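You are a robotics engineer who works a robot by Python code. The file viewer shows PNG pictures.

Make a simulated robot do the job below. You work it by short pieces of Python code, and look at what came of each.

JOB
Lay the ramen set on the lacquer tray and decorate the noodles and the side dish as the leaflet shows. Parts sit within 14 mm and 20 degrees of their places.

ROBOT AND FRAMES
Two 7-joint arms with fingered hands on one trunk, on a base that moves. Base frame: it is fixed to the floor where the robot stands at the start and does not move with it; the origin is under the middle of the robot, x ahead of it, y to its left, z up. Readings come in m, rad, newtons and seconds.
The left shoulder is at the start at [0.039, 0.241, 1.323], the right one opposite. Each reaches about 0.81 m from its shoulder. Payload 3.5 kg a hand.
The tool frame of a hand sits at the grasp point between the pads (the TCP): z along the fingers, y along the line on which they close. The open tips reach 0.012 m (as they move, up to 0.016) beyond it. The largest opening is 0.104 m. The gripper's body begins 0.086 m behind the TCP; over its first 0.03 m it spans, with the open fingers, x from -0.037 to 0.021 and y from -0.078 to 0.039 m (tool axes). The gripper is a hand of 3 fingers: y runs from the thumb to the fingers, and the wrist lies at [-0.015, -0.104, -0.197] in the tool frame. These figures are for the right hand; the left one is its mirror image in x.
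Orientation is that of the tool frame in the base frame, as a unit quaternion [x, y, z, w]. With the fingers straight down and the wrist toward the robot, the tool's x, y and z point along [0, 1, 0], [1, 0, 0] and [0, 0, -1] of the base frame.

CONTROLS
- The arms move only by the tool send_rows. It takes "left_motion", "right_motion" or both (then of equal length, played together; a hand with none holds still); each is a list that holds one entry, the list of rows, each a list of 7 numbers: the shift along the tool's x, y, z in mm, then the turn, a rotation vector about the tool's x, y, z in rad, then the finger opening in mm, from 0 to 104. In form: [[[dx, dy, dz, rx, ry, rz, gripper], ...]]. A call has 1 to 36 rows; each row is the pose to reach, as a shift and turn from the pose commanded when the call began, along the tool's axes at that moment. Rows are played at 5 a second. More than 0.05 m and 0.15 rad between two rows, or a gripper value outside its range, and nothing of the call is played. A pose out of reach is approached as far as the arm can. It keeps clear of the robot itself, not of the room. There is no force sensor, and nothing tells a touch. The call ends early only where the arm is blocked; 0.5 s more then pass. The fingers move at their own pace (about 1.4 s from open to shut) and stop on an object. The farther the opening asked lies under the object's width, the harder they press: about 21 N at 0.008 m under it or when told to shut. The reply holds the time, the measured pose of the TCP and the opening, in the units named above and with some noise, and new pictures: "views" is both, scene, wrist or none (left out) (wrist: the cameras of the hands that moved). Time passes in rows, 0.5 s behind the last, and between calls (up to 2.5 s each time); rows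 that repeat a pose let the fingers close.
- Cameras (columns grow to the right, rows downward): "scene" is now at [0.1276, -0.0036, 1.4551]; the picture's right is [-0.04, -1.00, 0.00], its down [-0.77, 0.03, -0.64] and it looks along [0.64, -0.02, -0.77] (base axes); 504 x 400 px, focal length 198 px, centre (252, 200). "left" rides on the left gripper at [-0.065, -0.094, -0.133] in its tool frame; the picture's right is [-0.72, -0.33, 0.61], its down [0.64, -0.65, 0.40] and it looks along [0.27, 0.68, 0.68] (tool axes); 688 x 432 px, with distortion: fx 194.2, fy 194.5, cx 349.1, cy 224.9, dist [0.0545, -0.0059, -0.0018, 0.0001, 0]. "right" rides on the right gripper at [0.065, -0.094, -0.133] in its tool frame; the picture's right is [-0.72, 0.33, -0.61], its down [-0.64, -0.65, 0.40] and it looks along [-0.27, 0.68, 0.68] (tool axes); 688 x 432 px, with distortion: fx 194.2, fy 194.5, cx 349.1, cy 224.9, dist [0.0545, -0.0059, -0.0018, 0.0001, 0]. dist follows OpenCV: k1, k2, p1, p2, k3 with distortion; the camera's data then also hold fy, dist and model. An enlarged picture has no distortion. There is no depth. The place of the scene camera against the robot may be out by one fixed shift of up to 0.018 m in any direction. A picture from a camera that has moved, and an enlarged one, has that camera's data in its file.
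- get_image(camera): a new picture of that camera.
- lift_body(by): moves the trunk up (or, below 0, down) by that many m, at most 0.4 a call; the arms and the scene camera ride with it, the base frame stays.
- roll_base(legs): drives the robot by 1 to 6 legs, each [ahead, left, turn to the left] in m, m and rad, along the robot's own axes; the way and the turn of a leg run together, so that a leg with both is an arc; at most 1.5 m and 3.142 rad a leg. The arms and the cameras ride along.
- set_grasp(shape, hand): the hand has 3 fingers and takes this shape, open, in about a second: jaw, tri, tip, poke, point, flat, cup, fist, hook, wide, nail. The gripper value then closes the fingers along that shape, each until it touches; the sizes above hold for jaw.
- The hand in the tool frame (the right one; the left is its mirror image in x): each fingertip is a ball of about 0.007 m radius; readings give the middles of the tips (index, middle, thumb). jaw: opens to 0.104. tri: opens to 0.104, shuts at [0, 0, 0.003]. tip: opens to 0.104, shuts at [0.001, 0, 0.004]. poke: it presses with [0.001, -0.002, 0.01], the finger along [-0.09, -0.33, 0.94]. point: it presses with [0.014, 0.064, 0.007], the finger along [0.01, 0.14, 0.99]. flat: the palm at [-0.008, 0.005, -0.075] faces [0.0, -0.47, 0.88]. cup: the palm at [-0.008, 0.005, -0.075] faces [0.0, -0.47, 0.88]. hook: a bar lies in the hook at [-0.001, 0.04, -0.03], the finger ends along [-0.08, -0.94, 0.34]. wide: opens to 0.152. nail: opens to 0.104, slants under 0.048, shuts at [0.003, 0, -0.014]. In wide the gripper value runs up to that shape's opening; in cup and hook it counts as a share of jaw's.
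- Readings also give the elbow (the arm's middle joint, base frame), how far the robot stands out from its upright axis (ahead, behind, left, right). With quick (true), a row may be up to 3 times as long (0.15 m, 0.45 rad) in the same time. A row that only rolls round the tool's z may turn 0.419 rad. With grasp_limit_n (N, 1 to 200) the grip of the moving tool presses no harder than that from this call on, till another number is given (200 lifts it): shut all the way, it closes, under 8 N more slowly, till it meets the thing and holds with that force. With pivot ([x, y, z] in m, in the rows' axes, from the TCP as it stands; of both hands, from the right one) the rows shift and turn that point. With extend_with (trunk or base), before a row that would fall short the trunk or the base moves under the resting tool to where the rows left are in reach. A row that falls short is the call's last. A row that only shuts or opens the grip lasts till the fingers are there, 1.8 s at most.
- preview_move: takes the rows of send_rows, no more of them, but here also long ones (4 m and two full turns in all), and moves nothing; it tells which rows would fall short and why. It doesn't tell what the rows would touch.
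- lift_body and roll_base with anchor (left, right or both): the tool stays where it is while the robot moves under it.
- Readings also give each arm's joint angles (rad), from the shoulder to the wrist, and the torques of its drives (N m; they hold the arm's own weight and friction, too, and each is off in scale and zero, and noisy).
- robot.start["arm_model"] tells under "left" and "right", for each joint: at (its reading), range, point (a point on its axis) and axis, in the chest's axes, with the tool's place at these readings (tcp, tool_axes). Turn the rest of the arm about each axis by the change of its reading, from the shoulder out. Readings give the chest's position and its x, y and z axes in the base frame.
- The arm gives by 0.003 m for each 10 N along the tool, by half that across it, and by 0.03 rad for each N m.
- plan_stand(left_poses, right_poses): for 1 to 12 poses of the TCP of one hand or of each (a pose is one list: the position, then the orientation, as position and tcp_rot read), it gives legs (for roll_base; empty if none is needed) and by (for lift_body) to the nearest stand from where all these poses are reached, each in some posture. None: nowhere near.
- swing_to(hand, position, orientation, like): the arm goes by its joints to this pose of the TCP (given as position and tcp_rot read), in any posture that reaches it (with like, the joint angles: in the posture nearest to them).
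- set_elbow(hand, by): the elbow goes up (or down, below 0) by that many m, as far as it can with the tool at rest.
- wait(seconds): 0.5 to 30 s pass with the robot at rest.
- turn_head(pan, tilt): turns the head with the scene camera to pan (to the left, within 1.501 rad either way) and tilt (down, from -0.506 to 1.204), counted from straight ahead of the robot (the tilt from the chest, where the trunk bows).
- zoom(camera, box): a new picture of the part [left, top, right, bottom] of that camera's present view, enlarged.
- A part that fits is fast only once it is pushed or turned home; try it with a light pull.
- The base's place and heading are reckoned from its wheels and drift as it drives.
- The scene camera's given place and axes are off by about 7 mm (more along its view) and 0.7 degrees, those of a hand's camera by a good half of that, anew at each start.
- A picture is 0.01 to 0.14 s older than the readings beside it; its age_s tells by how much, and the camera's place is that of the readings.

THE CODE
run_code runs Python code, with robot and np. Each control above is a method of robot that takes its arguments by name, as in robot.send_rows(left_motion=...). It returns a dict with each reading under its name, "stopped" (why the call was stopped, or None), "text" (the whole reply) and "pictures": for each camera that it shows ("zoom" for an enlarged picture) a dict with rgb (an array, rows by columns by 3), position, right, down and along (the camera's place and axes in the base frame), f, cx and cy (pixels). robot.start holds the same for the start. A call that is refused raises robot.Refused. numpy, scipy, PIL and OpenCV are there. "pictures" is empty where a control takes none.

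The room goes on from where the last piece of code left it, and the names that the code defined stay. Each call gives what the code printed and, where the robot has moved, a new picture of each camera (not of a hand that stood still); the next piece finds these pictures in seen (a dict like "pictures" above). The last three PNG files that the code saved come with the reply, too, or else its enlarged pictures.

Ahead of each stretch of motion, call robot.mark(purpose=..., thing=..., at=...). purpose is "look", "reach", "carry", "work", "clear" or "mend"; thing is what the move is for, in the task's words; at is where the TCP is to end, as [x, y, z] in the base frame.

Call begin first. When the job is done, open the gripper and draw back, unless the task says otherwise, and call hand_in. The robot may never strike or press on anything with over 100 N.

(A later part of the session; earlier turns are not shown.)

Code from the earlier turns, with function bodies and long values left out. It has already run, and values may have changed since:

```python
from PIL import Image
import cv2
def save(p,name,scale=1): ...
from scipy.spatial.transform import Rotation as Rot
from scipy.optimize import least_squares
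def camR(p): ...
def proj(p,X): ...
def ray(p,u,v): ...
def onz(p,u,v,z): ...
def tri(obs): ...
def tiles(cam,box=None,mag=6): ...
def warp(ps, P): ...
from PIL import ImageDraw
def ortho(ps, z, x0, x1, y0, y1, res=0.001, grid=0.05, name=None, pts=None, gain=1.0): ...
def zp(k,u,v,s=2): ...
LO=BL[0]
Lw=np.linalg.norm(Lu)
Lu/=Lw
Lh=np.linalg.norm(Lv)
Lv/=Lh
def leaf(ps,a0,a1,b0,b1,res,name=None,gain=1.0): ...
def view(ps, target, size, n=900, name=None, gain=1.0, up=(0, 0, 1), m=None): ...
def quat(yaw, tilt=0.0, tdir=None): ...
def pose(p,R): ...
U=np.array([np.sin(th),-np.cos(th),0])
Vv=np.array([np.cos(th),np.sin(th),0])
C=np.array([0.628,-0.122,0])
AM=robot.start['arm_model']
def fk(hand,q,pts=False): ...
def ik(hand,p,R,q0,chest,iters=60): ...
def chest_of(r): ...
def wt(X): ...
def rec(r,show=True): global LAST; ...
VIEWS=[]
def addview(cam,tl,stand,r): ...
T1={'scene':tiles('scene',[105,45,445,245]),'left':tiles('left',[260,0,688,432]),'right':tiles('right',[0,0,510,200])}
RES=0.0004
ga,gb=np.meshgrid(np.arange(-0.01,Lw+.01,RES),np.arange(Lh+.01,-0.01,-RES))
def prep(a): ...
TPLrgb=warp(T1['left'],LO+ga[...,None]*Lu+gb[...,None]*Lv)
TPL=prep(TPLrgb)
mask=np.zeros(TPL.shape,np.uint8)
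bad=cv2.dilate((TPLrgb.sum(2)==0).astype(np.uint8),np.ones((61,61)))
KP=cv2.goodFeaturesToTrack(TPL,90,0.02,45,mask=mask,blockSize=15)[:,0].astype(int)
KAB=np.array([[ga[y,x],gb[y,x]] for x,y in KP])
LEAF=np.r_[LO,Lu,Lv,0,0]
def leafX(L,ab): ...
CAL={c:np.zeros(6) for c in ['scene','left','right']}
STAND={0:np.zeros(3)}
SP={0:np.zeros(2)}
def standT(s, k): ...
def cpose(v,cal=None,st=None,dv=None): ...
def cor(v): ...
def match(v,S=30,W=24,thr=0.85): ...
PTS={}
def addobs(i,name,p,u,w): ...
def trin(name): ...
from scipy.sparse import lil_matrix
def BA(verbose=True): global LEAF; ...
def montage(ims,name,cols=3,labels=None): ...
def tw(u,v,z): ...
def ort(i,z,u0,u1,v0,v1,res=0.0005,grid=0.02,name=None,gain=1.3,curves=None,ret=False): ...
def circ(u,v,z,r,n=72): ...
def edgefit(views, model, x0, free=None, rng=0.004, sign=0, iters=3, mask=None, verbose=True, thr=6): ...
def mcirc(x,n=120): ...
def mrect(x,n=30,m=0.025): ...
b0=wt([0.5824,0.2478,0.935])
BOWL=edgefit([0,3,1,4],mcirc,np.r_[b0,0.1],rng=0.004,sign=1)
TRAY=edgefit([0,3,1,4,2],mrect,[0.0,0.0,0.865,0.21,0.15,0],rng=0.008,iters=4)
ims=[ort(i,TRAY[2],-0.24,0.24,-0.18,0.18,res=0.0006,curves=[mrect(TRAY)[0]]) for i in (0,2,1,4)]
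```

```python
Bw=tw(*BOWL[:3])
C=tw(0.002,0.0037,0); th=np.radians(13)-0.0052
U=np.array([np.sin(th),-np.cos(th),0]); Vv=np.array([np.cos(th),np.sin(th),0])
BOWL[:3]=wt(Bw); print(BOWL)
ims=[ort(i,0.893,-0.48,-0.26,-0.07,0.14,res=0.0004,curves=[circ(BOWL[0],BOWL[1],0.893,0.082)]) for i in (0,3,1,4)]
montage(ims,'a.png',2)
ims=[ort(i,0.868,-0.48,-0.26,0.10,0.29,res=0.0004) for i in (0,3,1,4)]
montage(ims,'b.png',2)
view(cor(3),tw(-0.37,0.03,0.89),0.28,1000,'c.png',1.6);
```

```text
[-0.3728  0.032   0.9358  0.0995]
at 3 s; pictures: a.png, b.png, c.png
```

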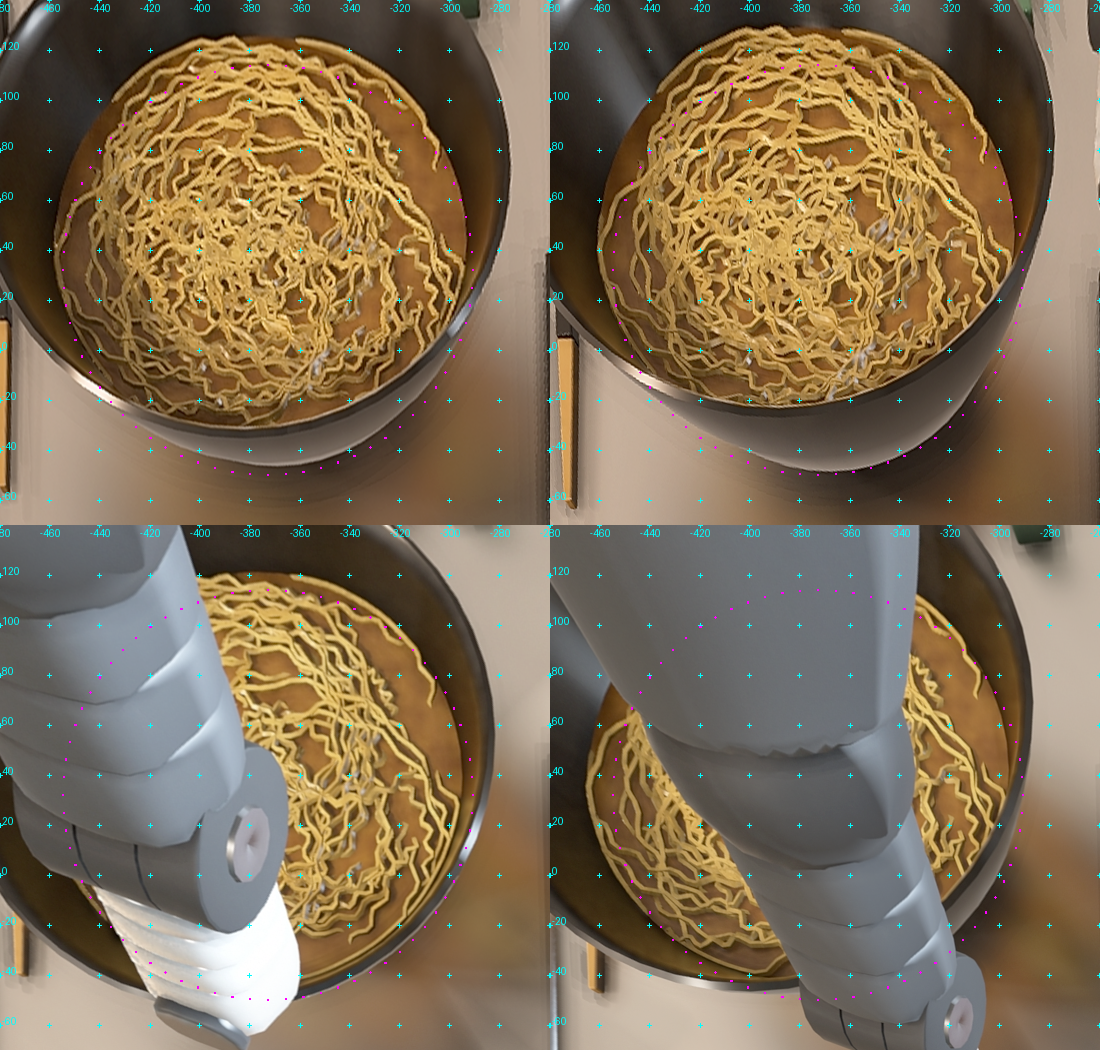

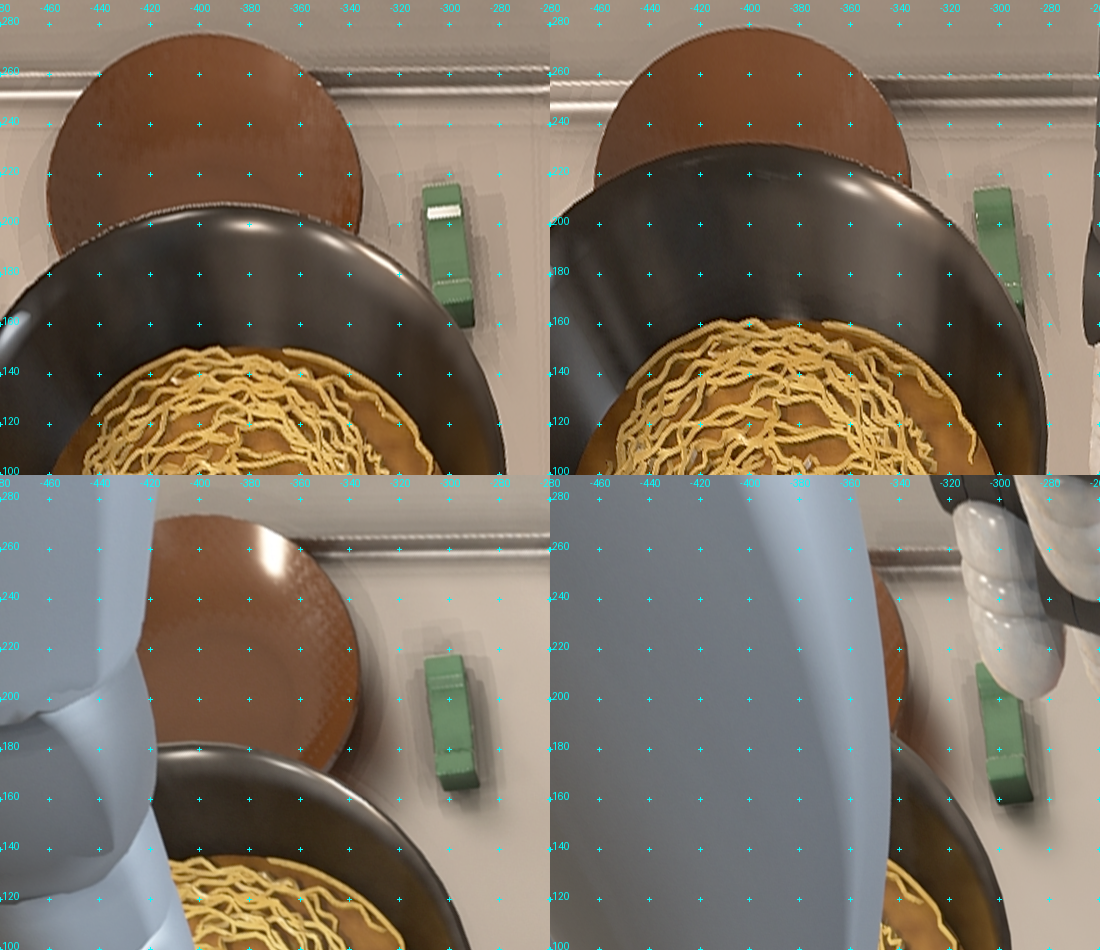

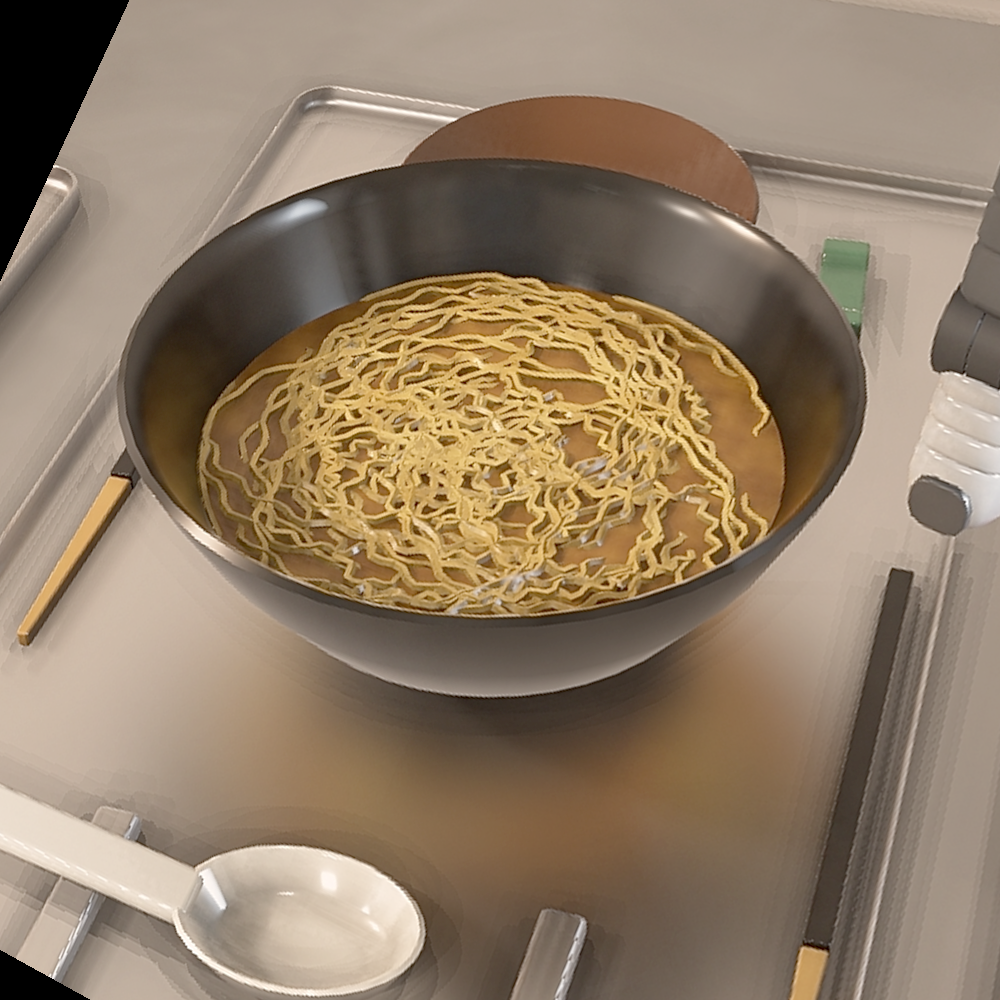

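```python
BROTH=edgefit([0,3,1,4],mcirc,[BOWL[0],BOWL[1],0.903,0.081],free=[2,3],rng=0.003,sign=-1)
PLATE=edgefit([0,3,1],mcirc,[-0.396,0.206,0.875,0.062],rng=0.004,sign=1,mask=lambda i,P:P[:,1]>0.19)
ims=[ort(i,0.866,0.22,0.54,-0.13,0.27,res=0.0004) for i in (3,1)]
montage(ims,'a.png',2)
# leaflet top view in mm
def topview(i,res=0.0003):
    ps=cor(i); return ps
A,B=np.meshgrid(np.arange(0.295,0.405,0.0001),np.arange(0.105,0.025,-0.0001))
a=warp(cor(4),leafX(LEAF,np.stack([A,B],-1))); Image.fromarray((255*(a/255.)**(1/1.5)).astype(np.uint8)).save('b.png')
A,B=np.meshgrid(np.arange(0.20,0.405,0.00014),np.arange(0.27,0.13,-0.00014))
a=warp(cor(4),leafX(LEAF,np.stack([A,B],-1))); Image.fromarray((255*(a/255.)**(1/1.3)).astype(np.uint8)).save('c.png')
```

```text
[-0.3728  0.032   0.9072  0.0805] [88, 80, 75, 60] med res mm 0.38
[-0.3963  0.2053  0.8748  0.0626] [68, 62, 35] med res mm 0.21
at 3 s; pictures: a.png, b.png, c.png
```

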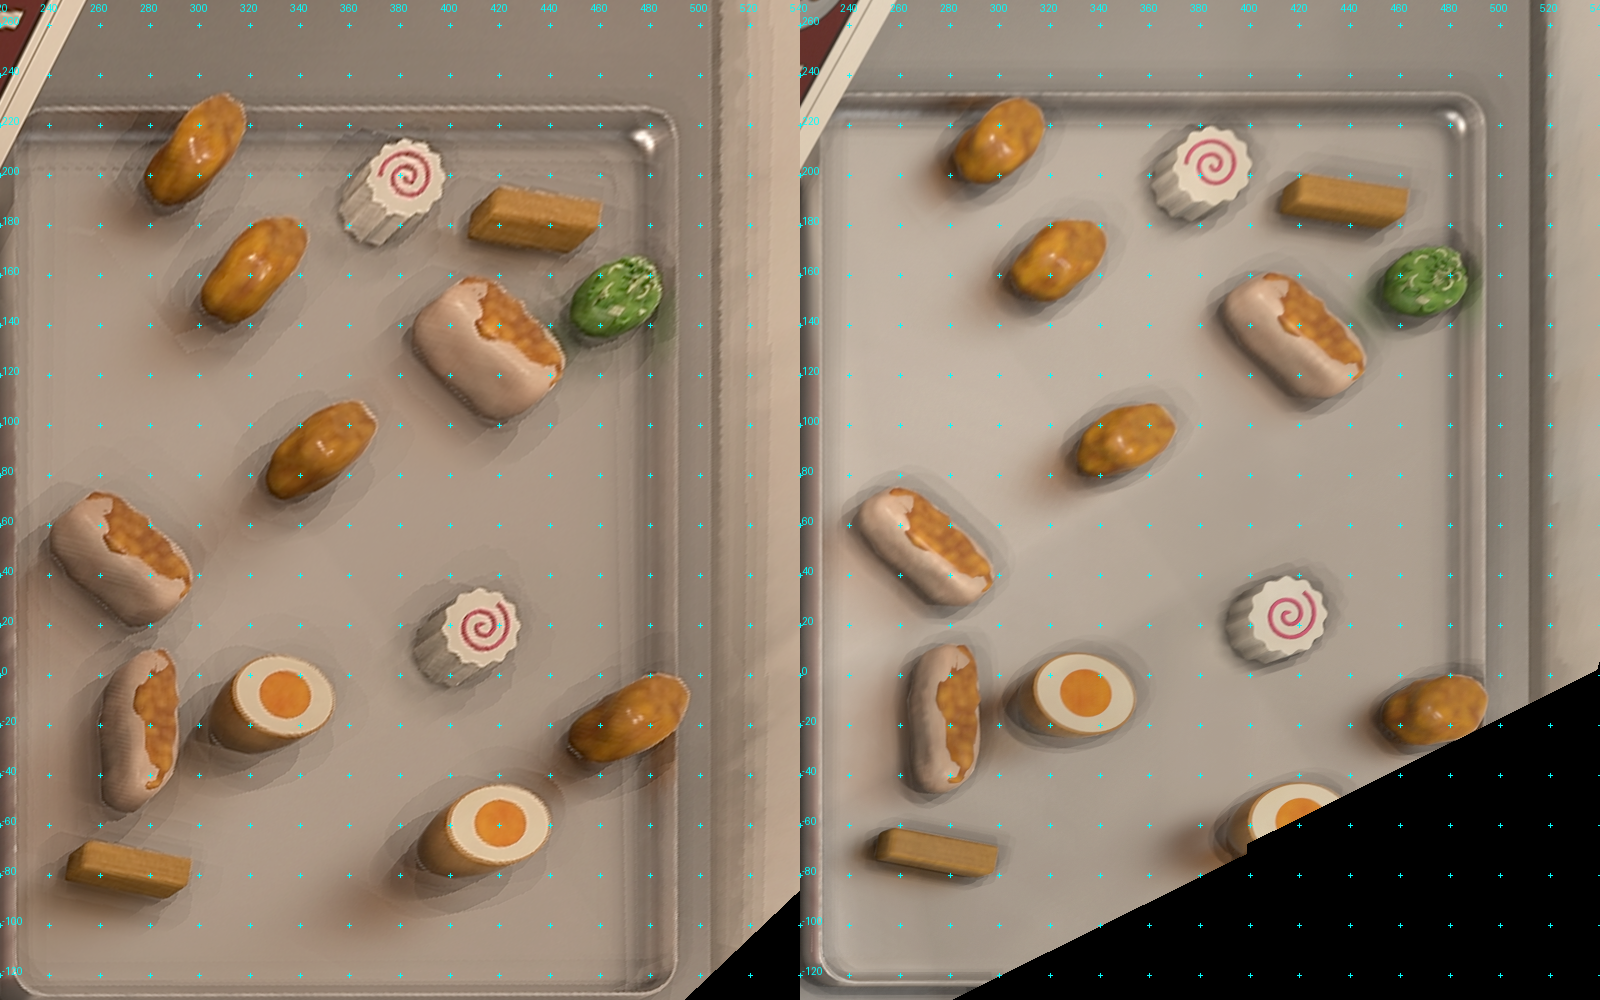

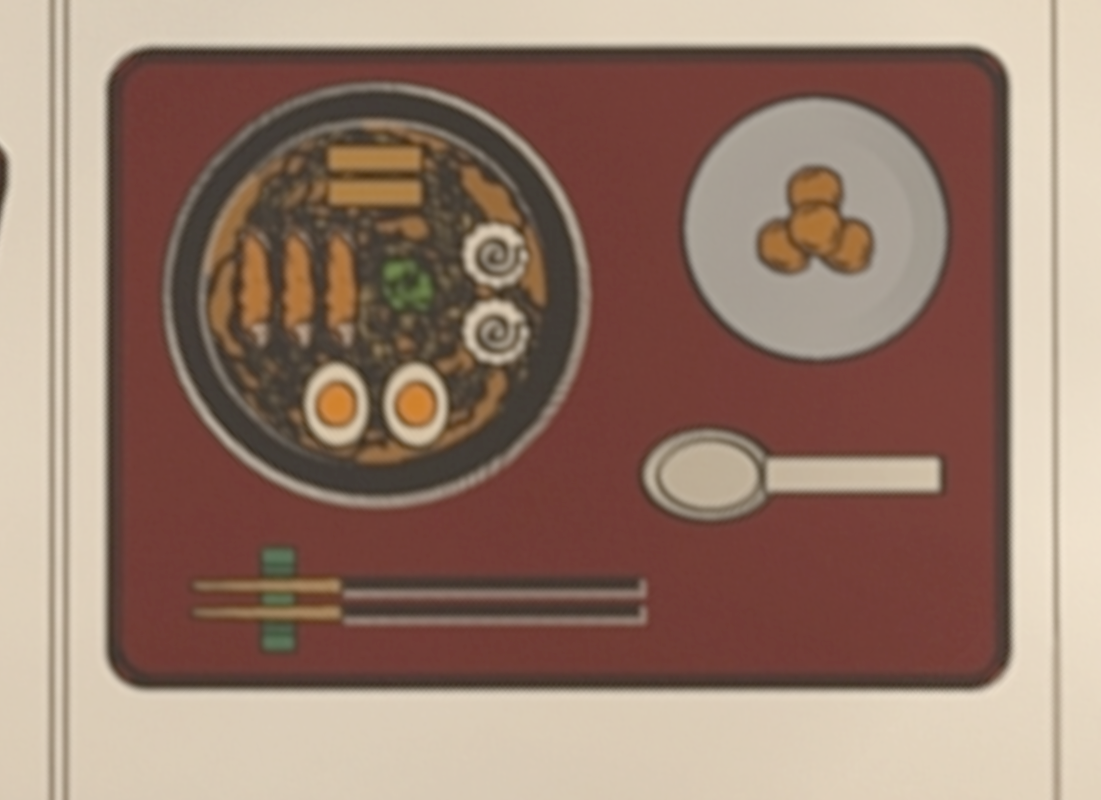

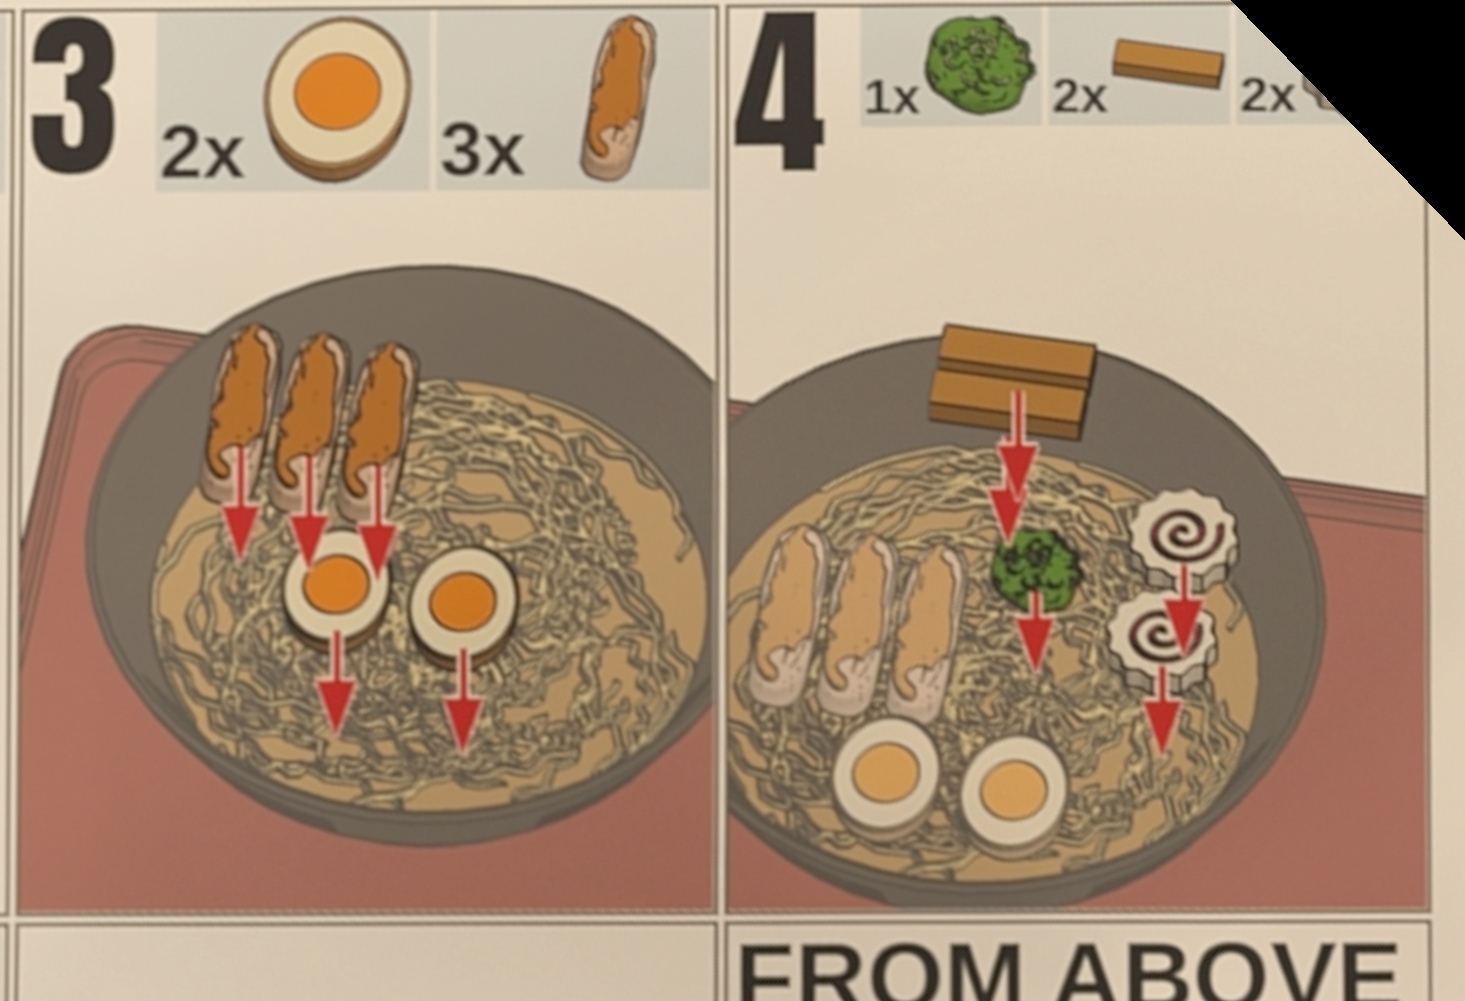

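```python
def Q(yaw,tilt=0,roll=0):
    # degrees, in the table frame: yaw 0 = tool y away from the robot; tilt>0: tips lean toward tool +y; roll about tool y
    return quat(th+np.radians(yaw),np.radians(tilt))*Rot.from_rotvec([0,np.radians(roll),0])
def chest_at(u0,v0,hd=0,dz=0):
    # dz relative to the present trunk height
    x=0.0581-0.25*dz; z=1.1662+dz; pit=0.1623-0.70*dz
    Rz=Rot.from_euler('z',th+np.radians(hd)).as_matrix()
    return tw(u0,v0,0)+Rz@np.array([x,0,z]),Rz@Rot.from_euler('y',pit).as_matrix()
WR={'right':np.array([-0.015,-0.104,-0.197]),'left':np.array([0.015,-0.104,-0.197])}
def wdist(hand,p,R,ch):
    sh=ch[0]+ch[1]@np.array([0.02,0.2405 if hand=='left' else -0.2405,0]); return np.linalg.norm(p+R.apply(WR[hand])-sh)
SEED={'left':[0.8,0.6,0.0,1.5,0.5,-1.3,0.5],'right':[0.8,0.6,0.0,1.5,0.5,-1.3,0.5]}
def chk(hand,name,uvz,R,ch,q0=None):
    p=tw(*uvz); q,e,P=ik(hand,p,R,SEED[hand] if q0 is None else q0,ch)
    print('%-5s %-14s d=%.3f e=%.4f'%(hand,name,wdist(hand,p,R,ch),e),q.round(2),'elbow',wt(P[3]).round(2)); return q
for h in ['left','right']:
    t,Rt,P,A=fk(h,AM[h]['at'],True); print(h,Rt.T@(P[5]-t),Rt.T@A[6])
for u0,dz in [(-0.2,0),(-0.12,0),(-0.06,0)]:
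    ch=chest_at(u0,-0.465,0,dz); print(u0,dz)
    chk('left','bowl',(-0.466,0.032,0.922),Q(-90,20),ch); chk('left','bowl to',(-0.178,0.034,0.922),Q(-90,20),ch)
    chk('right','bowl',(-0.28,0.032,0.922),Q(90,20),ch); chk('right','bowl to',(0.009,0.034,0.922),Q(90,20),ch)
    chk('left','plate',(-0.396,0.205,0.875),Q(0),ch); chk('left','plate to',(0.12,0.065,0.875),Q(-30),ch)
    chk('left','plate rim',(-0.396,0.15,0.875),Q(0,30),ch); chk('left','plate rim to',(0.12-.055*.5,0.065-0.055*.87,0.875),Q(-30,30),ch)
    chk('right','menma',(0.437,0.185,0.858),Q(-8),ch);chk('right','green',(0.465,0.155,0.858),Q(-30),ch);chk('right','chashu to',(-0.142,0.037,0.915),Q(0),ch)
    chk('right','menma to',(-0.085,0.082,0.915),Q(90),ch);chk('right','menma to',(-0.085,0.098,0.915),Q(0),ch)
```

```text
left [ 0.0151 -0.1045 -0.1973] [ 0.     -0.6017 -0.7986]
right [-0.0151 -0.1045 -0.1973] [-0.      0.6018  0.7986]
-0.2 0
left  bowl           d=0.483 e=0.0000 [ 0.81  0.69 -0.22  1.39  1.75 -1.72 -1.23] elbow [-0.63 -0.22  0.99]
left  bowl to        d=0.456 e=0.0000 [ 0.94  0.24 -0.64  1.54  1.4  -1.33 -0.79] elbow [-0.5  -0.16  0.97]
right bowl           d=0.470 e=0.0000 [ 0.99  0.12 -0.72  1.46  1.32 -1.26 -0.74] elbow [ 0.06 -0.15  0.97]
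right bowl to        d=0.465 e=0.0000 [ 0.81  0.62 -0.29  1.49  1.7  -1.63 -1.12] elbow [ 0.21 -0.21  0.98]
left  plate          d=0.497 e=0.0000 [ 1.01  0.26 -0.49  1.3   0.33 -1.37  0.39] elbow [-0.5  -0.15  0.99]
left  plate to       d=0.625 e=0.1867 [ 1.37 -0.37 -1.29  0.79  0.49 -1.18  0.99] elbow [-0.3  -0.12  1.11]
left  plate rim      d=0.389 e=0.0000 [ 0.47  0.32 -0.38  1.88 -0.11 -0.98  0.55] elbow [-0.53 -0.27  0.89]
left  plate rim to   d=0.521 e=0.0340 [ 1.02 -0.37 -1.43  1.16 -0.26 -1.07  1.22] elbow [-0.3  -0.15  1.03]
right menma          d=0.622 e=0.0551 [ 1.47  0.67 -0.31  0.06  0.85 -0.91 -0.73] elbow [ 0.24 -0.17  1.08]
right green          d=0.598 e=0.0239 [ 1.46  0.7  -0.31  0.06  0.62 -0.79 -0.25] elbow [ 0.24 -0.18  1.08]
right chashu to      d=0.365 e=0.0000 [ 0.83  0.13 -0.73  1.99  0.12 -1.92  0.78] elbow [ 0.06 -0.18  0.94]
right menma to       d=0.487 e=0.0000 [ 1.11  0.37 -0.62  1.36  1.33 -1.63 -0.91] elbow [ 0.13 -0.14  1.01]
right menma to       d=0.400 e=0.0000 [ 0.89  0.22 -0.6   1.83  0.23 -1.76  0.64] elbow [ 0.09 -0.17  0.96]
-0.12 0
left  bowl           d=0.520 e=0.0000 [ 0.89  0.76 -0.19  1.14  1.76 -1.87 -1.43] elbow [-0.57 -0.22  1.02]
left  bowl to        d=0.446 e=0.0000 [ 0.88  0.39 -0.52  1.6   1.51 -1.42 -0.88] elbow [-0.46 -0.18  0.97]
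right bowl           d=0.502 e=0.0000 [ 1.06 -0.07 -0.8   1.26  1.25 -1.17 -0.72] elbow [ 0.08 -0.14  0.99]
right bowl to        d=0.449 e=0.0000 [ 0.84  0.52 -0.41  1.58  1.62 -1.51 -0.98] elbow [ 0.26 -0.2   0.97]
left  plate          d=0.499 e=0.0000 [ 0.99  0.39 -0.41  1.29  0.44 -1.33  0.25] elbow [-0.47 -0.16  0.99]
left  plate to       d=0.563 e=0.0563 [ 1.35 -0.37 -1.29  0.88  0.56 -1.16  0.83] elbow [-0.22 -0.12  1.11]
left  plate rim      d=0.391 e=0.0000 [ 0.41  0.45 -0.21  1.87  0.12 -0.88  0.41] elbow [-0.49 -0.29  0.9 ]
left  plate rim to   d=0.458 e=0.0001 [ 0.59 -0.27 -1.04  1.53 -0.43 -1.01  0.69] elbow [-0.26 -0.26  0.91]
right menma          d=0.575 e=0.0000 [ 1.2   0.66 -0.21  0.54  0.73 -1.02 -0.38] elbow [ 0.3  -0.16  1.06]
right green          d=0.550 e=0.0002 [ 0.99  0.71 -0.12  0.88  0.45 -1.12  0.18] elbow [ 0.31 -0.2   1.03]
right chashu to      d=0.408 e=0.0000 [ 0.9  -0.07 -0.85  1.79  0.03 -1.9   0.86] elbow [ 0.08 -0.17  0.95]
right menma to       d=0.497 e=0.0001 [ 1.16  0.21 -0.71  1.3   1.26 -1.55 -0.81] elbow [ 0.16 -0.12  1.02]
right menma to       d=0.429 e=0.0000 [ 0.95  0.04 -0.72  1.69  0.13 -1.77  0.74] elbow [ 0.11 -0.16  0.97]
-0.06 0
left  bowl           d=0.553 e=0.0000 [ 1.03  0.8  -0.24  0.83  1.71 -1.98 -1.63] elbow [-0.51 -0.2   1.05]
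left  bowl to        d=0.448 e=0.0000 [ 0.85  0.5  -0.43  1.59  1.6  -1.49 -0.97] elbow [-0.43 -0.2   0.97]
right bowl           d=0.533 e=0.0000 [ 1.13 -0.24 -0.84  1.03  1.22 -1.08 -0.76] elbow [ 0.09 -0.14  1.02]
right bowl to        d=0.446 e=0.0000 [ 0.88  0.41 -0.5   1.6   1.53 -1.43 -0.89] elbow [ 0.29 -0.18  0.97]
left  plate          d=0.509 e=0.0000 [ 0.99  0.48 -0.35  1.22  0.54 -1.28  0.13] elbow [-0.43 -0.17  1.  ]
left  plate to       d=0.521 e=0.0001 [ 1.05 -0.36 -0.92  1.13  0.22 -1.35  0.52] elbow [-0.17 -0.16  1.  ]
left  plate rim      d=0.403 e=0.0001 [ 0.38  0.55 -0.1   1.82  0.31 -0.8   0.29] elbow [-0.45 -0.3   0.92]
left  plate rim to   d=0.415 e=0.0000 [ 0.52 -0.12 -0.97  1.76 -0.35 -1.03  0.58] elbow [-0.24 -0.27  0.89]
right menma          d=0.544 e=0.0001 [ 1.    0.65 -0.21  0.94  0.65 -1.14 -0.1 ] elbow [ 0.36 -0.19  1.02]
right green          d=0.519 e=0.0000 [ 0.87  0.66 -0.13  1.15  0.38 -1.25  0.36] elbow [ 0.36 -0.21  1.  ]
right chashu to      d=0.447 e=0.0000 [ 0.95 -0.22 -0.9   1.6  -0.03 -1.86  0.92] elbow [ 0.09 -0.17  0.97]
right menma to       d=0.513 e=0.0001 [ 1.21  0.08 -0.78  1.19  1.22 -1.49 -0.77] elbow [ 0.18 -0.11  1.03]
right menma to       d=0.459 e=0.0000 [ 1.   -0.1  -0.79  1.53  0.07 -1.74  0.8 ] elbow [ 0.13 -0.15  0.98]
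at 3 s; pictures: none, as the robot has not moved
```

```python
def ikm(hand,p,R,q0,chest,iters=80):
    # IK that also moves away from the joint limits in the null space
    cp,cR=chest; pc=cR.T@(np.asarray(p)-cp); Rc=cR.T@R.as_matrix()
    lo,hi=np.array(AM[hand]['range']).T; q=np.array(q0,float)
    for it in range(iters):
        t,Rt,P,A=fk(hand,q,True)
        e=np.r_[pc-t,0.3*Rot.from_matrix(Rc@Rt.T).as_rotvec()]
        J=np.r_[np.cross(A,t-P).T,0.3*A.T]; Ji=J.T@np.linalg.inv(J@J.T+1e-4*np.eye(6))
        g=np.exp(-(q-lo)*4)-np.exp(-(hi-q)*4)
        n=np.linalg.svd(J)[2][-1]
        dq=Ji@e+(n*(n@g)*0.3 if it<iters-8 else 0)
        dq*=min(1,0.3/max(np.abs(dq).max(),1e-9)); q=np.clip(q+dq,lo,hi)
        if np.abs(dq).max()<3e-4: break
    return q,np.linalg.norm(e),(cR@P.T).T+cp,np.minimum(q-lo,hi-q).min()
def chk(hand,name,uvz,R,ch,q0=None):
    p=tw(*uvz); q,e,P,m=ikm(hand,p,R,SEED[hand] if q0 is None else q0,ch)
    print('%-5s %-14s d=%.3f e=%.4f m=%.2f'%(hand,name,wdist(hand,p,R,ch),e,m),q.round(2),'elbow',wt(P[3]).round(2)); return q
for u0,dz in [(-0.1,0),(-0.1,0.1)]:
    ch=chest_at(u0,-0.465,0,dz); print(u0,dz)
    chk('left','bowl',(-0.466,0.032,0.922),Q(-90,20),ch); chk('left','bowl up',(-0.466,0.032,0.96),Q(-90,20),ch);chk('left','bowl pre',(-0.49,0.032,1.0),Q(-90,20),ch)
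    chk('right','bowl',(-0.28,0.032,0.922),Q(90,20),ch)
    q=None
    for y in [0,45,90]: q=chk('left','stickL %d'%y,(-0.485,0.05,0.86),Q(y),ch,q)
    q=None
    for y in [0,45,90]: q=chk('left','stickR %d'%y,(-0.26,-0.04,0.86),Q(y),ch,q)
    chk('right','stickR',(-0.26,-0.04,0.86),Q(90),ch)
    chk('left','stick to',(-0.06,-0.11,0.87),Q(0),ch);chk('right','stick to',(-0.06,-0.11,0.87),Q(0),ch)
    chk('left','rest',(-0.3,0.185,0.86),Q(-85),ch);chk('left','rest to',(-0.13,-0.107,0.86),Q(-90),ch)
    q=None
    for y in [0,-60,-120,-150,-188]: q=chk('left','spoon %d'%y,(-0.45,-0.09,0.875),Q(y),ch,q)
    q=None
    for y in [0,60,120,150,172]: q=chk('left','spoon %d'%y,(-0.45,-0.09,0.875),Q(y),ch,q)
    chk('left','spoon to',(0.125,-0.05,0.875),Q(0),ch)
    q=None
    for y in [0,-60,-120,-150,-180]: q=chk('right','chashu %d'%y,(0.275,-0.018,0.86),Q(y),ch,q)
    q=None
    for y in [0,60,120,150,180]: q=chk('right','chashu %d'%y,(0.275,-0.018,0.86),Q(y),ch,q)
```

```text
8 -1.08  1.    2.33 -1.73 -1.55] elbow [-0.59 -0.22  1.13]
right bowl           d=0.512 e=0.0000 m=0.43 [ 1.35  0.03 -1.28  1.2   1.67 -0.81 -0.68] elbow [ 0.12 -0.1   1.06]
left  stickL 0       d=0.384 e=0.0000 m=0.61 [ 0.45  1.02 -0.28  1.9   0.81 -1.19  0.46] elbow [-0.59 -0.31  1.01]
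left  stickL 45      d=0.377 e=0.0000 m=0.43 [ 0.98  1.07 -0.98  1.93  0.57 -1.57  1.53] elbow [-0.59 -0.26  1.06]
left  stickL 90      d=0.437 e=0.0000 m=0.33 [ 1.77  0.84 -1.98  1.65  1.14 -1.68  2.44] elbow [-0.55 -0.17  1.16]
left  stickR 0       d=0.273 e=0.0000 m=0.14 [ 0.96  0.81 -1.17  2.37  0.43 -1.64  1.3 ] elbow [-0.54 -0.22  1.01]
left  stickR 45      d=0.318 e=0.0000 m=0.30 [ 1.82  0.46 -2.06  2.19  1.01 -1.71  2.59] elbow [-0.45 -0.11  1.17]
left  stickR 90      d=0.394 e=0.0331 m=0.00 [ 1.98  0.21 -2.21  1.85  1.64 -1.59  3.  ] elbow [-0.38 -0.09  1.22]
right stickR         d=0.480 e=0.0000 m=0.40 [ 1.35  0.   -1.44  1.41  1.31 -1.   -0.24] elbow [ 0.11 -0.11  1.05]
left  stick to       d=0.331 e=0.0000 m=0.11 [ 0.21 -0.29 -0.93  2.13 -0.67 -1.88  0.54] elbow [-0.23 -0.36  0.88]
right stick to       d=0.271 e=0.0000 m=0.14 [ 0.11 -0.2  -0.75  2.38 -0.61 -1.86  0.34] elbow [ 0.06 -0.38  0.87]
left  rest           d=0.591 e=0.0101 m=0.04 [ 1.53  0.13 -0.76  0.08  1.42 -1.44 -1.66] elbow [-0.39 -0.1   1.09]
left  rest to        d=0.331 e=0.0000 m=0.38 [ 1.05  0.63 -1.19  2.13  1.23 -1.17 -0.24] elbow [-0.5  -0.18  1.01]
left  spoon 0        d=0.247 e=0.0000 m=0.04 [-0.34  1.05  0.33  2.47  0.73 -1.26  0.65] elbow [-0.61 -0.43  1.03]
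left  spoon -60      d=0.343 e=0.0000 m=0.43 [-0.25  1.25  0.3   2.08  1.68 -1.1  -0.75] elbow [-0.63 -0.4   1.07]
left  spoon -120     d=0.420 e=0.0000 m=0.47 [ 1.13  1.28 -1.14  1.73  2.03 -1.54 -1.72] elbow [-0.62 -0.29  1.11]
left  spoon -150     d=0.431 e=0.0000 m=0.36 [ 1.66  1.14 -1.78  1.67  2.07 -1.64 -2.13] elbow [-0.6  -0.24  1.15]
left  spoon -188     d=0.416 e=0.0000 m=0.26 [ 1.84  0.98 -2.02  1.75  1.93 -1.75 -2.56] elbow [-0.58 -0.2   1.17]
left  spoon 0        d=0.247 e=0.0000 m=0.04 [-0.34  1.05  0.33  2.47  0.73 -1.26  0.65] elbow [-0.61 -0.43  1.03]
left  spoon 60       d=0.251 e=0.0000 m=0.06 [ 1.53  1.24 -1.76  2.45  0.75 -1.82  2.28] elbow [-0.62 -0.27  1.13]
left  spoon 120      d=0.348 e=0.0617 m=0.00 [ 1.93  0.93 -2.13  2.06  1.52 -1.8   3.  ] elbow [-0.57 -0.19  1.19]
left  spoon 150      d=0.393 e=0.1420 m=0.00 [ 2.29  0.65 -2.57  1.89  2.05 -1.39  3.  ] elbow [-0.51 -0.16  1.27]
left  spoon 172      d=0.416 e=0.2356 m=0.00 [ 2.37  0.63 -2.57  1.84  2.3  -1.31  3.  ] elbow [-0.51 -0.17  1.29]
left  spoon to       d=0.515 e=0.0653 m=0.00 [ 1.44 -0.4  -1.64  1.19  0.66 -1.63  1.69] elbow [-0.2  -0.13  1.08]
right chashu 0       d=0.322 e=0.0000 m=0.34 [ 0.05  1.12 -0.02  2.17  0.78 -1.17  0.59] elbow [ 0.41 -0.37  1.03]
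right chashu -60     d=0.326 e=0.0000 m=0.28 [ 1.3   1.17 -1.46  2.16  0.7  -1.73  2.04] elbow [ 0.41 -0.26  1.11]
right chashu -120    d=0.423 e=0.0000 m=0.04 [ 1.86  0.84 -2.1   1.71  1.47 -1.76  2.96] elbow [ 0.35 -0.17  1.18]
right chashu -150    d=0.469 e=0.0509 m=0.00 [ 2.06  0.63 -2.52  1.47  2.02 -1.54  3.  ] elbow [ 0.31 -0.14  1.22]
right chashu -180    d=0.499 e=0.1613 m=0.00 [ 2.13  0.58 -2.57  1.34  2.43 -1.46  3.  ] elbow [ 0.29 -0.14  1.24]
right chashu 0       d=0.322 e=0.0000 m=0.34 [ 0.05  1.12 -0.02  2.17  0.78 -1.17  0.59] elbow [ 0.41 -0.37  1.03]
right chashu 60      d=0.417 e=0.0000 m=0.77 [ 0.45  1.25 -0.38  1.75  1.75 -1.11 -0.89] elbow [ 0.42 -0.33  1.07]
right chashu 120     d=0.497 e=0.0000 m=0.43 [ 1.44  1.07 -1.48  1.3   2.09 -1.58 -1.93] elbow [ 0.39 -0.22  1.12]
right chashu 150     d=0.509 e=0.0000 m=0.29 [ 1.67  0.91 -1.85  1.21  2.11 -1.71 -2.37] elbow [ 0.36 -0.18  1.14]
right chashu 180     d=0.499 e=0.0000 m=0.22 [ 1.75  0.82 -1.97  1.28  1.96 -1.79 -2.73] elbow [ 0.34 -0.16  1.16]
-0.1 0.1
left  bowl           d=0.576 e=0.0000 m=0.31 [ 1.1   0.72 -0.9   0.49  2.07 -1.7  -1.95] elbow [-0.52 -0.2   1.15]
left  bowl up        d=0.565 e=0.0000 m=0.34 [ 1.12  0.83 -0.96  0.69  2.16 -1.67 -1.82] elbow [-0.55 -0.21  1.16]
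left  bowl pre       d=0.568 e=0.0000 m=0.27 [ 1.24  0.87 -1.06  0.64  2.22 -1.74 -1.82] elbow [-0.55 -0.21  1.19]
right bowl           d=0.560 e=0.0000 m=0.28 [ 1.15 -0.12 -1.27  0.77  1.84 -0.8  -1.15] elbow [ 0.08 -0.15  1.13]
left  stickL 0       d=0.443 e=0.0000 m=0.90 [ 0.34  0.77 -0.28  1.61  0.64 -1.02  0.27] elbow [-0.54 -0.33  1.06]
left  stickL 45      d=0.439 e=0.0000 m=0.55 [ 0.44  0.61 -0.4   1.64  0.11 -1.46  1.14] elbow [-0.51 -0.3   1.04]
left  stickL 90      d=0.494 e=0.0000 m=0.28 [ 0.6   0.06  0.06  1.32 -0.63 -1.73  1.36] elbow [-0.36 -0.24  1.01]
left  stickR 0       d=0.345 e=0.0000 m=0.44 [ 0.32  0.53 -0.72  2.08  0.08 -1.41  0.85] elbow [-0.48 -0.33  1.01]
left  stickR 45      d=0.383 e=0.0000 m=0.27 [ 0.18 -0.03 -0.47  1.91 -0.61 -1.74  1.07] elbow [-0.32 -0.36  0.97]
left  stickR 90      d=0.452 e=0.0000 m=0.03 [ 0.33 -0.34 -0.26  1.56 -0.96 -1.97  1.58] elbow [-0.23 -0.32  1.  ]
right stickR         d=0.530 e=0.0000 m=0.31 [ 1.09 -0.09 -1.43  1.06  1.31 -0.87 -0.56] elbow [ 0.08 -0.16  1.11]
left  stick to       d=0.386 e=0.0000 m=0.33 [ 0.3  -0.02 -1.04  1.9  -0.39 -1.68  0.95] elbow [-0.31 -0.34  0.97]
right stick to       d=0.335 e=0.0000 m=0.38 [ 0.17  0.15 -0.87  2.12 -0.34 -1.62  0.81] elbow [ 0.16 -0.37  0.97]
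left  rest           d=0.641 e=0.0595 m=0.00 [ 1.31  0.1  -0.57  0.03  1.22 -1.3  -1.77] elbow [-0.38 -0.13  1.15]
left  rest to        d=0.396 e=0.0000 m=0.67 [ 0.72  0.53 -1.11  1.85  1.12 -1.1  -0.55] elbow [-0.47 -0.24  1.05]
left  spoon 0        d=0.316 e=0.0000 m=0.32 [-0.27  0.83  0.03  2.2   0.49 -1.09  0.49] elbow [-0.56 -0.46  1.07]
left  spoon -60      d=0.400 e=0.0000 m=0.69 [ 0.08  1.23 -0.36  1.83  1.65 -0.85 -0.93] elbow [-0.62 -0.39  1.15]
left  spoon -120     d=0.473 e=0.0000 m=0.57 [ 0.94  1.08 -1.18  1.45  1.92 -1.44 -1.9 ] elbow [-0.59 -0.28  1.16]
left  spoon -150     d=0.485 e=0.0000 m=0.46 [ 1.3   0.97 -1.68  1.37  1.96 -1.54 -2.29] elbow [-0.57 -0.23  1.19]
left  spoon -188     d=0.471 e=0.0000 m=0.31 [ 1.45  0.84 -1.9   1.45  1.78 -1.64 -2.69] elbow [-0.55 -0.2   1.21]
left  spoon 0        d=0.316 e=0.0000 m=0.32 [-0.27  0.83  0.03  2.2   0.49 -1.09  0.49] elbow [-0.56 -0.46  1.07]
left  spoon 60       d=0.322 e=0.0000 m=0.30 [-0.01  0.1   0.04  2.17 -0.45 -1.71  0.89] elbow [-0.37 -0.41  0.96]
left  spoon 120      d=0.409 e=0.0000 m=0.08 [ 0.39 -0.33  0.34  1.78 -1.12 -1.93  1.42] elbow [-0.25 -0.3   1.  ]
left  spoon 150      d=0.450 e=0.0097 m=0.00 [ 0.66 -0.4   0.68  1.58 -1.31 -1.98  1.78] elbow [-0.24 -0.24  1.04]
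left  spoon 172      d=0.471 e=0.0689 m=0.00 [ 1.33 -0.4   1.71  1.48 -1.88 -1.54  2.1 ] elbow [-0.25 -0.14  1.17]
left  spoon to       d=0.554 e=0.0939 m=0.00 [ 1.02 -0.4  -1.56  0.89  0.28 -1.43  1.52] elbow [-0.2 -0.2  1.1]
right chashu 0       d=0.387 e=0.0000 m=0.62 [ 0.05  0.83 -0.14  1.89  0.58 -1.03  0.39] elbow [ 0.36 -0.39  1.06]
right chashu -60     d=0.392 e=0.0000 m=0.34 [ 0.21  0.29 -0.07  1.87 -0.28 -1.67  1.06] elbow [ 0.23 -0.35  0.98]
right chashu -120    d=0.482 e=0.0000 m=0.17 [ 0.62 -0.23  0.44  1.4  -1.08 -1.83  1.54] elbow [ 0.08 -0.24  1.02]
right chashu -150    d=0.524 e=0.0000 m=0.07 [ 1.   -0.33  1.06  1.1  -1.51 -1.75  1.95] elbow [ 0.07 -0.17  1.1 ]
right chashu -180    d=0.553 e=0.0000 m=0.24 [ 1.4  -0.16  1.91  0.84 -2.03 -1.63  2.51] elbow [ 0.12 -0.12  1.18]
right chashu 0       d=0.387 e=0.0000 m=0.62 [ 0.05  0.83 -0.14  1.89  0.58 -1.03  0.39] elbow [ 0.36 -0.39  1.06]
right chashu 60      d=0.472 e=0.0000 m=0.96 [ 0.45  1.03 -0.53  1.45  1.65 -1.04 -1.09] elbow [ 0.39 -0.33  1.12]
right chashu 120     d=0.548 e=0.0000 m=0.46 [ 1.15  0.83 -1.37  0.89  1.98 -1.55 -2.15] elbow [ 0.34 -0.21  1.16]
right chashu 150     d=0.561 e=0.0000 m=0.32 [ 1.31  0.67 -1.69  0.74  1.98 -1.69 -2.6 ] elbow [ 0.31 -0.17  1.17]
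right chashu 180     d=0.553 e=0.0000 m=0.08 [ 1.36  0.61 -1.79  0.84  1.79 -1.74 -2.92] elbow [ 0.29 -0.16  1.18]
at 3 s; pictures: none, as the robot has not moved
```

```python
from scipy.spatial.transform import Slerp
CUR=0
MNT={'left':[],'right':[]}
def note_mount(h,p,r):
    R=Rot.from_quat(r[h+'_tcp_rot']); MNT[h].append((R.inv().apply(p['position']-np.array(r[h+'_position'])),R.inv()*Rot.from_matrix(camR(p).T)))
for i in [1,2,4,5]: note_mount(VIEWS[i]['cam'],VIEWS[i]['tiles'][0],VIEWS[i]['r'])
def mount(h):
    # both hands are mirror images: pool them
    Mx=np.diag([-1.,1,1]); ts=[];Rs=[]
    for k in MNT:
        for t,R in MNT[k]:
            if k==h: ts.append(t);Rs.append(R.as_matrix())
            else: ts.append(Mx@t);Rs.append(Mx@R.as_matrix()@Mx)
    t0=np.array([0.065 if h=='right' else -0.065,-0.094,-0.133])
    t=(np.sum(ts,0)+12*t0)/(len(ts)+12); t=t0+np.clip(t-t0,-.0005,.0005)
    return t,Rot.from_matrix(Rs).mean()
def tcp_from_cam(h,p):
    t,Rm=mount(h); R=Rot.from_matrix(camR(p).T)*Rm.inv(); return np.asarray(p['position'])-R.apply(t),R
def measure(h):  # reported base frame
    p=robot.get_image(camera=h)['pictures'][h]; return tcp_from_cam(h,p)
def toW(p,R,k=None):
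    k=CUR if k is None else k; Rs,ts=standT(STAND[k],k); return Rs@p+ts,Rot.from_matrix(Rs)*R
def toB(p,R):
    Rs,ts=standT(STAND[CUR],CUR); return Rs.T@(p-ts),Rot.from_matrix(Rs.T)*R
def descr(p,R):
    M=Rot.from_euler('z',-th).as_matrix()@R.as_matrix(); y=M[:,1]; x=M[:,0]
    yaw=np.degrees(np.arctan2(y[1],y[0])); tilt=np.degrees(np.arcsin(y[2])); e=(Q(yaw,tilt).inv()*R).as_rotvec()
    return 'uvz %s yaw %.1f tilt %.1f roll %.1f'%((wt(p)*1000).round(1),yaw,tilt,np.degrees(e[1]))
CMD={h:measure(h) for h in ['left','right']}; GRIP={'left':104.,'right':104.}
def W(uvz,R=None,g=None,v=0.04,w=0.125,r=0.03,world=False): return dict(p=np.asarray(uvz,float) if world else tw(*uvz),R=R,g=g,v=v,w=w,r=r)
def dense(h,wps):
    p0,R0=toW(*CMD[h]); ps=[p0];Rs=[R0];gs=[GRIP[h]]
    for w in wps: ps.append(w['p']);Rs.append(w['R'] if w['R'] is not None else Rs[-1]);gs.append(w['g'] if w['g'] is not None else gs[-1])
    n=len(wps); K=100; t=np.linspace(0,n,n*K+1); ps=np.array(ps); seg=np.minimum(t.astype(int),n-1); fr=t-seg
    P=ps[seg]+(ps[seg+1]-ps[seg])*fr[:,None]; L=np.linalg.norm(np.diff(ps,axis=0),axis=1)
    for j in range(1,n):
        r=min(wps[j-1]['r'],L[j-1]*.5,L[j]*.5)
        if r<1e-3: continue
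        i0=j*K-int(K*r/L[j-1]); i1=j*K+int(K*r/L[j]); a,b,c=P[i0].copy(),ps[j],P[i1].copy()
        s=np.r_[np.linspace(0,.5,j*K-i0,endpoint=False),np.linspace(.5,1,i1-j*K+1)][:,None]
        P[i0:i1+1]=(1-s)**2*a+2*s*(1-s)*b+s*s*c
    sl=Slerp(np.arange(n+1),Rot.concatenate(Rs)); RR=sl(t); G=np.interp(t,np.arange(n+1),gs)
    v=np.array([w['v'] for w in wps])[seg[:-1]]; ww=np.array([w['w'] for w in wps])[seg[:-1]]
    ds=np.maximum.reduce([np.linalg.norm(np.diff(P,axis=0),axis=1)/v,(RR[:-1].inv()*RR[1:]).magnitude()/ww,np.abs(np.diff(G))/15.])+1e-9
    return dict(t=t,P=P,sl=sl,G=G,S=np.r_[0,np.cumsum(ds)])
def sample(D,N):
    k=np.arange(1,N+1); wgt=np.minimum(1,np.minimum(k,N+1-k)/2.0+0.0); s=np.cumsum(wgt)/wgt.sum()*D['S'][-1]
    t=np.clip(np.interp(s,D['S'],D['t']),0,D['t'][-1])
    return [(np.array([np.interp(x,D['t'],D['P'][:,i]) for i in range(3)]),D['sl'](x),float(np.interp(x,D['t'],D['G']))) for x in t]
def torows(h,poses):
    p0,R0=toW(*CMD[h])
    return [[round(float(a),2) for a in R0.inv().apply(p-p0)*1000]+[round(float(a),5) for a in (R0.inv()*R).as_rotvec()]+[round(g,1)] for p,R,g in poses]
def plan(hold=0,**kw):
    D={h:dense(h,w) for h,w in kw.items()}; N=max(1,int(np.ceil(max(d['S'][-1] for d in D.values())+1)))
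    out={h:sample(d,N) for h,d in D.items()}
    return {h:p+[p[-1]]*hold for h,p in out.items()}
def preview(pl):
    n=len(next(iter(pl.values()))); st=int(np.ceil(n/36))
    r=robot.preview_move(**{h+'_motion':[torows(h,p[::-1][::st][::-1])] for h,p in pl.items()}); print(n,'rows:',r['text'])
def play(pl,sync=True,**kw):
    n=len(next(iter(pl.values()))); nc=int(np.ceil(n/36)); cuts=np.linspace(0,n,nc+1).round().astype(int)
    for a,b in zip(cuts[:-1],cuts[1:]):
        r=rec(robot.send_rows(**{h+'_motion':[torows(h,p[a:b])] for h,p in pl.items()},**kw),False)
        for h,p in pl.items(): CMD[h]=toB(p[b-1][0],p[b-1][1]); GRIP[h]=p[b-1][2]
        extra=[l for l in r['text'].split('\n') if l.split(':')[0] not in r]
        if extra: print('NOTE',extra)
        if r['stopped']:
            print('STOPPED',r['stopped'])
            for h in pl: CMD[h]=measure(h)
            break
    for h in pl:
        p=robot.get_image(camera=h)['pictures'][h]; note_mount(h,p,r); m=tcp_from_cam(h,p)
        print(h,descr(*toW(*m)),'| off cmd mm',((wt(toW(*m)[0])-wt(toW(*CMD[h])[0]))*1000).round(1),'deg %.2f'%np.degrees((m[1].inv()*CMD[h][1]).magnitude()),'| width %.1f'%(r[h+'_width']*1000),'q',np.round(r[h+'_joint angles'],2))
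        if sync: CMD[h]=m
    return r
def move(hold=0,sync=True,opts={},**kw): return play(plan(hold,**kw),sync,**opts)
for h in CMD: print(h,descr(*CMD[h]))
U0,V0=-0.09,-0.455
def ahead(uvz,R):  # the pose that, after the drive, will be at uvz
    Rz=Rot.from_euler('z',-th); return Rz.apply(tw(*uvz)-tw(U0,V0,0)),Rz*R
pL,RL=ahead((-0.485,0.032,1.01),Q(-90,20)); pR,RR_=ahead((-0.26,0.032,1.01),Q(90,20))
print(wt(pL),wt(pR))
pl=plan(left=[W(pL,RL,50,world=True)],right=[W([0.385,-0.25,1.0],quat(0.25),90,world=True,r=0.05),W(pR,RR_,50,world=True)])
preview(pl)
print(min(np.linalg.norm(a[0]-b[0]) for a,b in zip(pl['left'],pl['right'])))
```

```text
left uvz [-223.4 -102.5 1095.7] yaw -12.7 tilt 0.3 roll 0.1
right uvz [ 110.1 -287.2  887.3] yaw -12.6 tilt -5.8 roll 0.1
[-0.5373 -0.0276  1.01  ] [-0.3178 -0.0771  1.01  ]
15 rows: right hand would fall short: row 1, 2, 3, 4, 5, 6 (row 1: joint 4 at its end (1 is at the shoulder); short by 0.011 m and 0.017 rad; the last pose is in reach with the trunk moved by 0.05 m; with extend_with the robot looks for a place from which the rows are in reach)
left fingertips at the last pose, as now bent (base frame): [[0.48, 0.339, 1.026], [0.497, 0.338, 1.026], [0.486, 0.449, 0.987]]
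right fingertips at the last pose, as now bent (base frame): [[0.483, 0.225, 1.026], [0.5, 0.226, 1.025], [0.489, 0.114, 0.987]]
0.22499999999999998
at 3 s; pictures: scene
```

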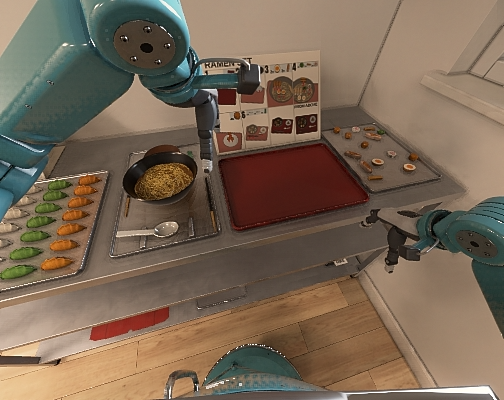

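```python
pl=plan(left=[W(pL,RL,50,world=True)],right=[W([0.455,-0.26,0.98],quat(0.35,0.05),90,world=True,r=0.05),W(pR,RR_,50,world=True)])
r=robot.preview_move(**{h+'_motion':[torows(h,p)] for h,p in pl.items()}); print(r['text'])
if 'short' not in r['text']:
    robot.mark(purpose='reach',thing='bowl of noodles',at=[float(x) for x in tw(-0.28,0.032,0.922)])
    play(pl)
```

```text
every row is in reach
left fingertips at the last pose, as now bent (base frame): [[0.48, 0.339, 1.026], [0.497, 0.338, 1.026], [0.486, 0.449, 0.987]]
right fingertips at the last pose, as now bent (base frame): [[0.483, 0.225, 1.026], [0.5, 0.226, 1.025], [0.489, 0.114, 0.987]]
left uvz [-536.1  -28.8 1007.9] yaw -102.5 tilt 20.3 roll -0.4 | off cmd mm [ 1.2 -1.2 -2.1] deg 0.48 | width 50.7 q [ 1.23  1.03 -0.66  1.05  2.15 -1.84 -1.43]
right uvz [-317.3  -75.7 1007.4] yaw 77.1 tilt 19.7 roll 0.1 | off cmd mm [ 0.5  1.3 -2.6] deg 0.34 | width 50.1 q [ 1.27 -0.05 -0.88  1.34  1.34 -1.18 -0.5 ]
at 6 s; pictures: scene, right, left
```

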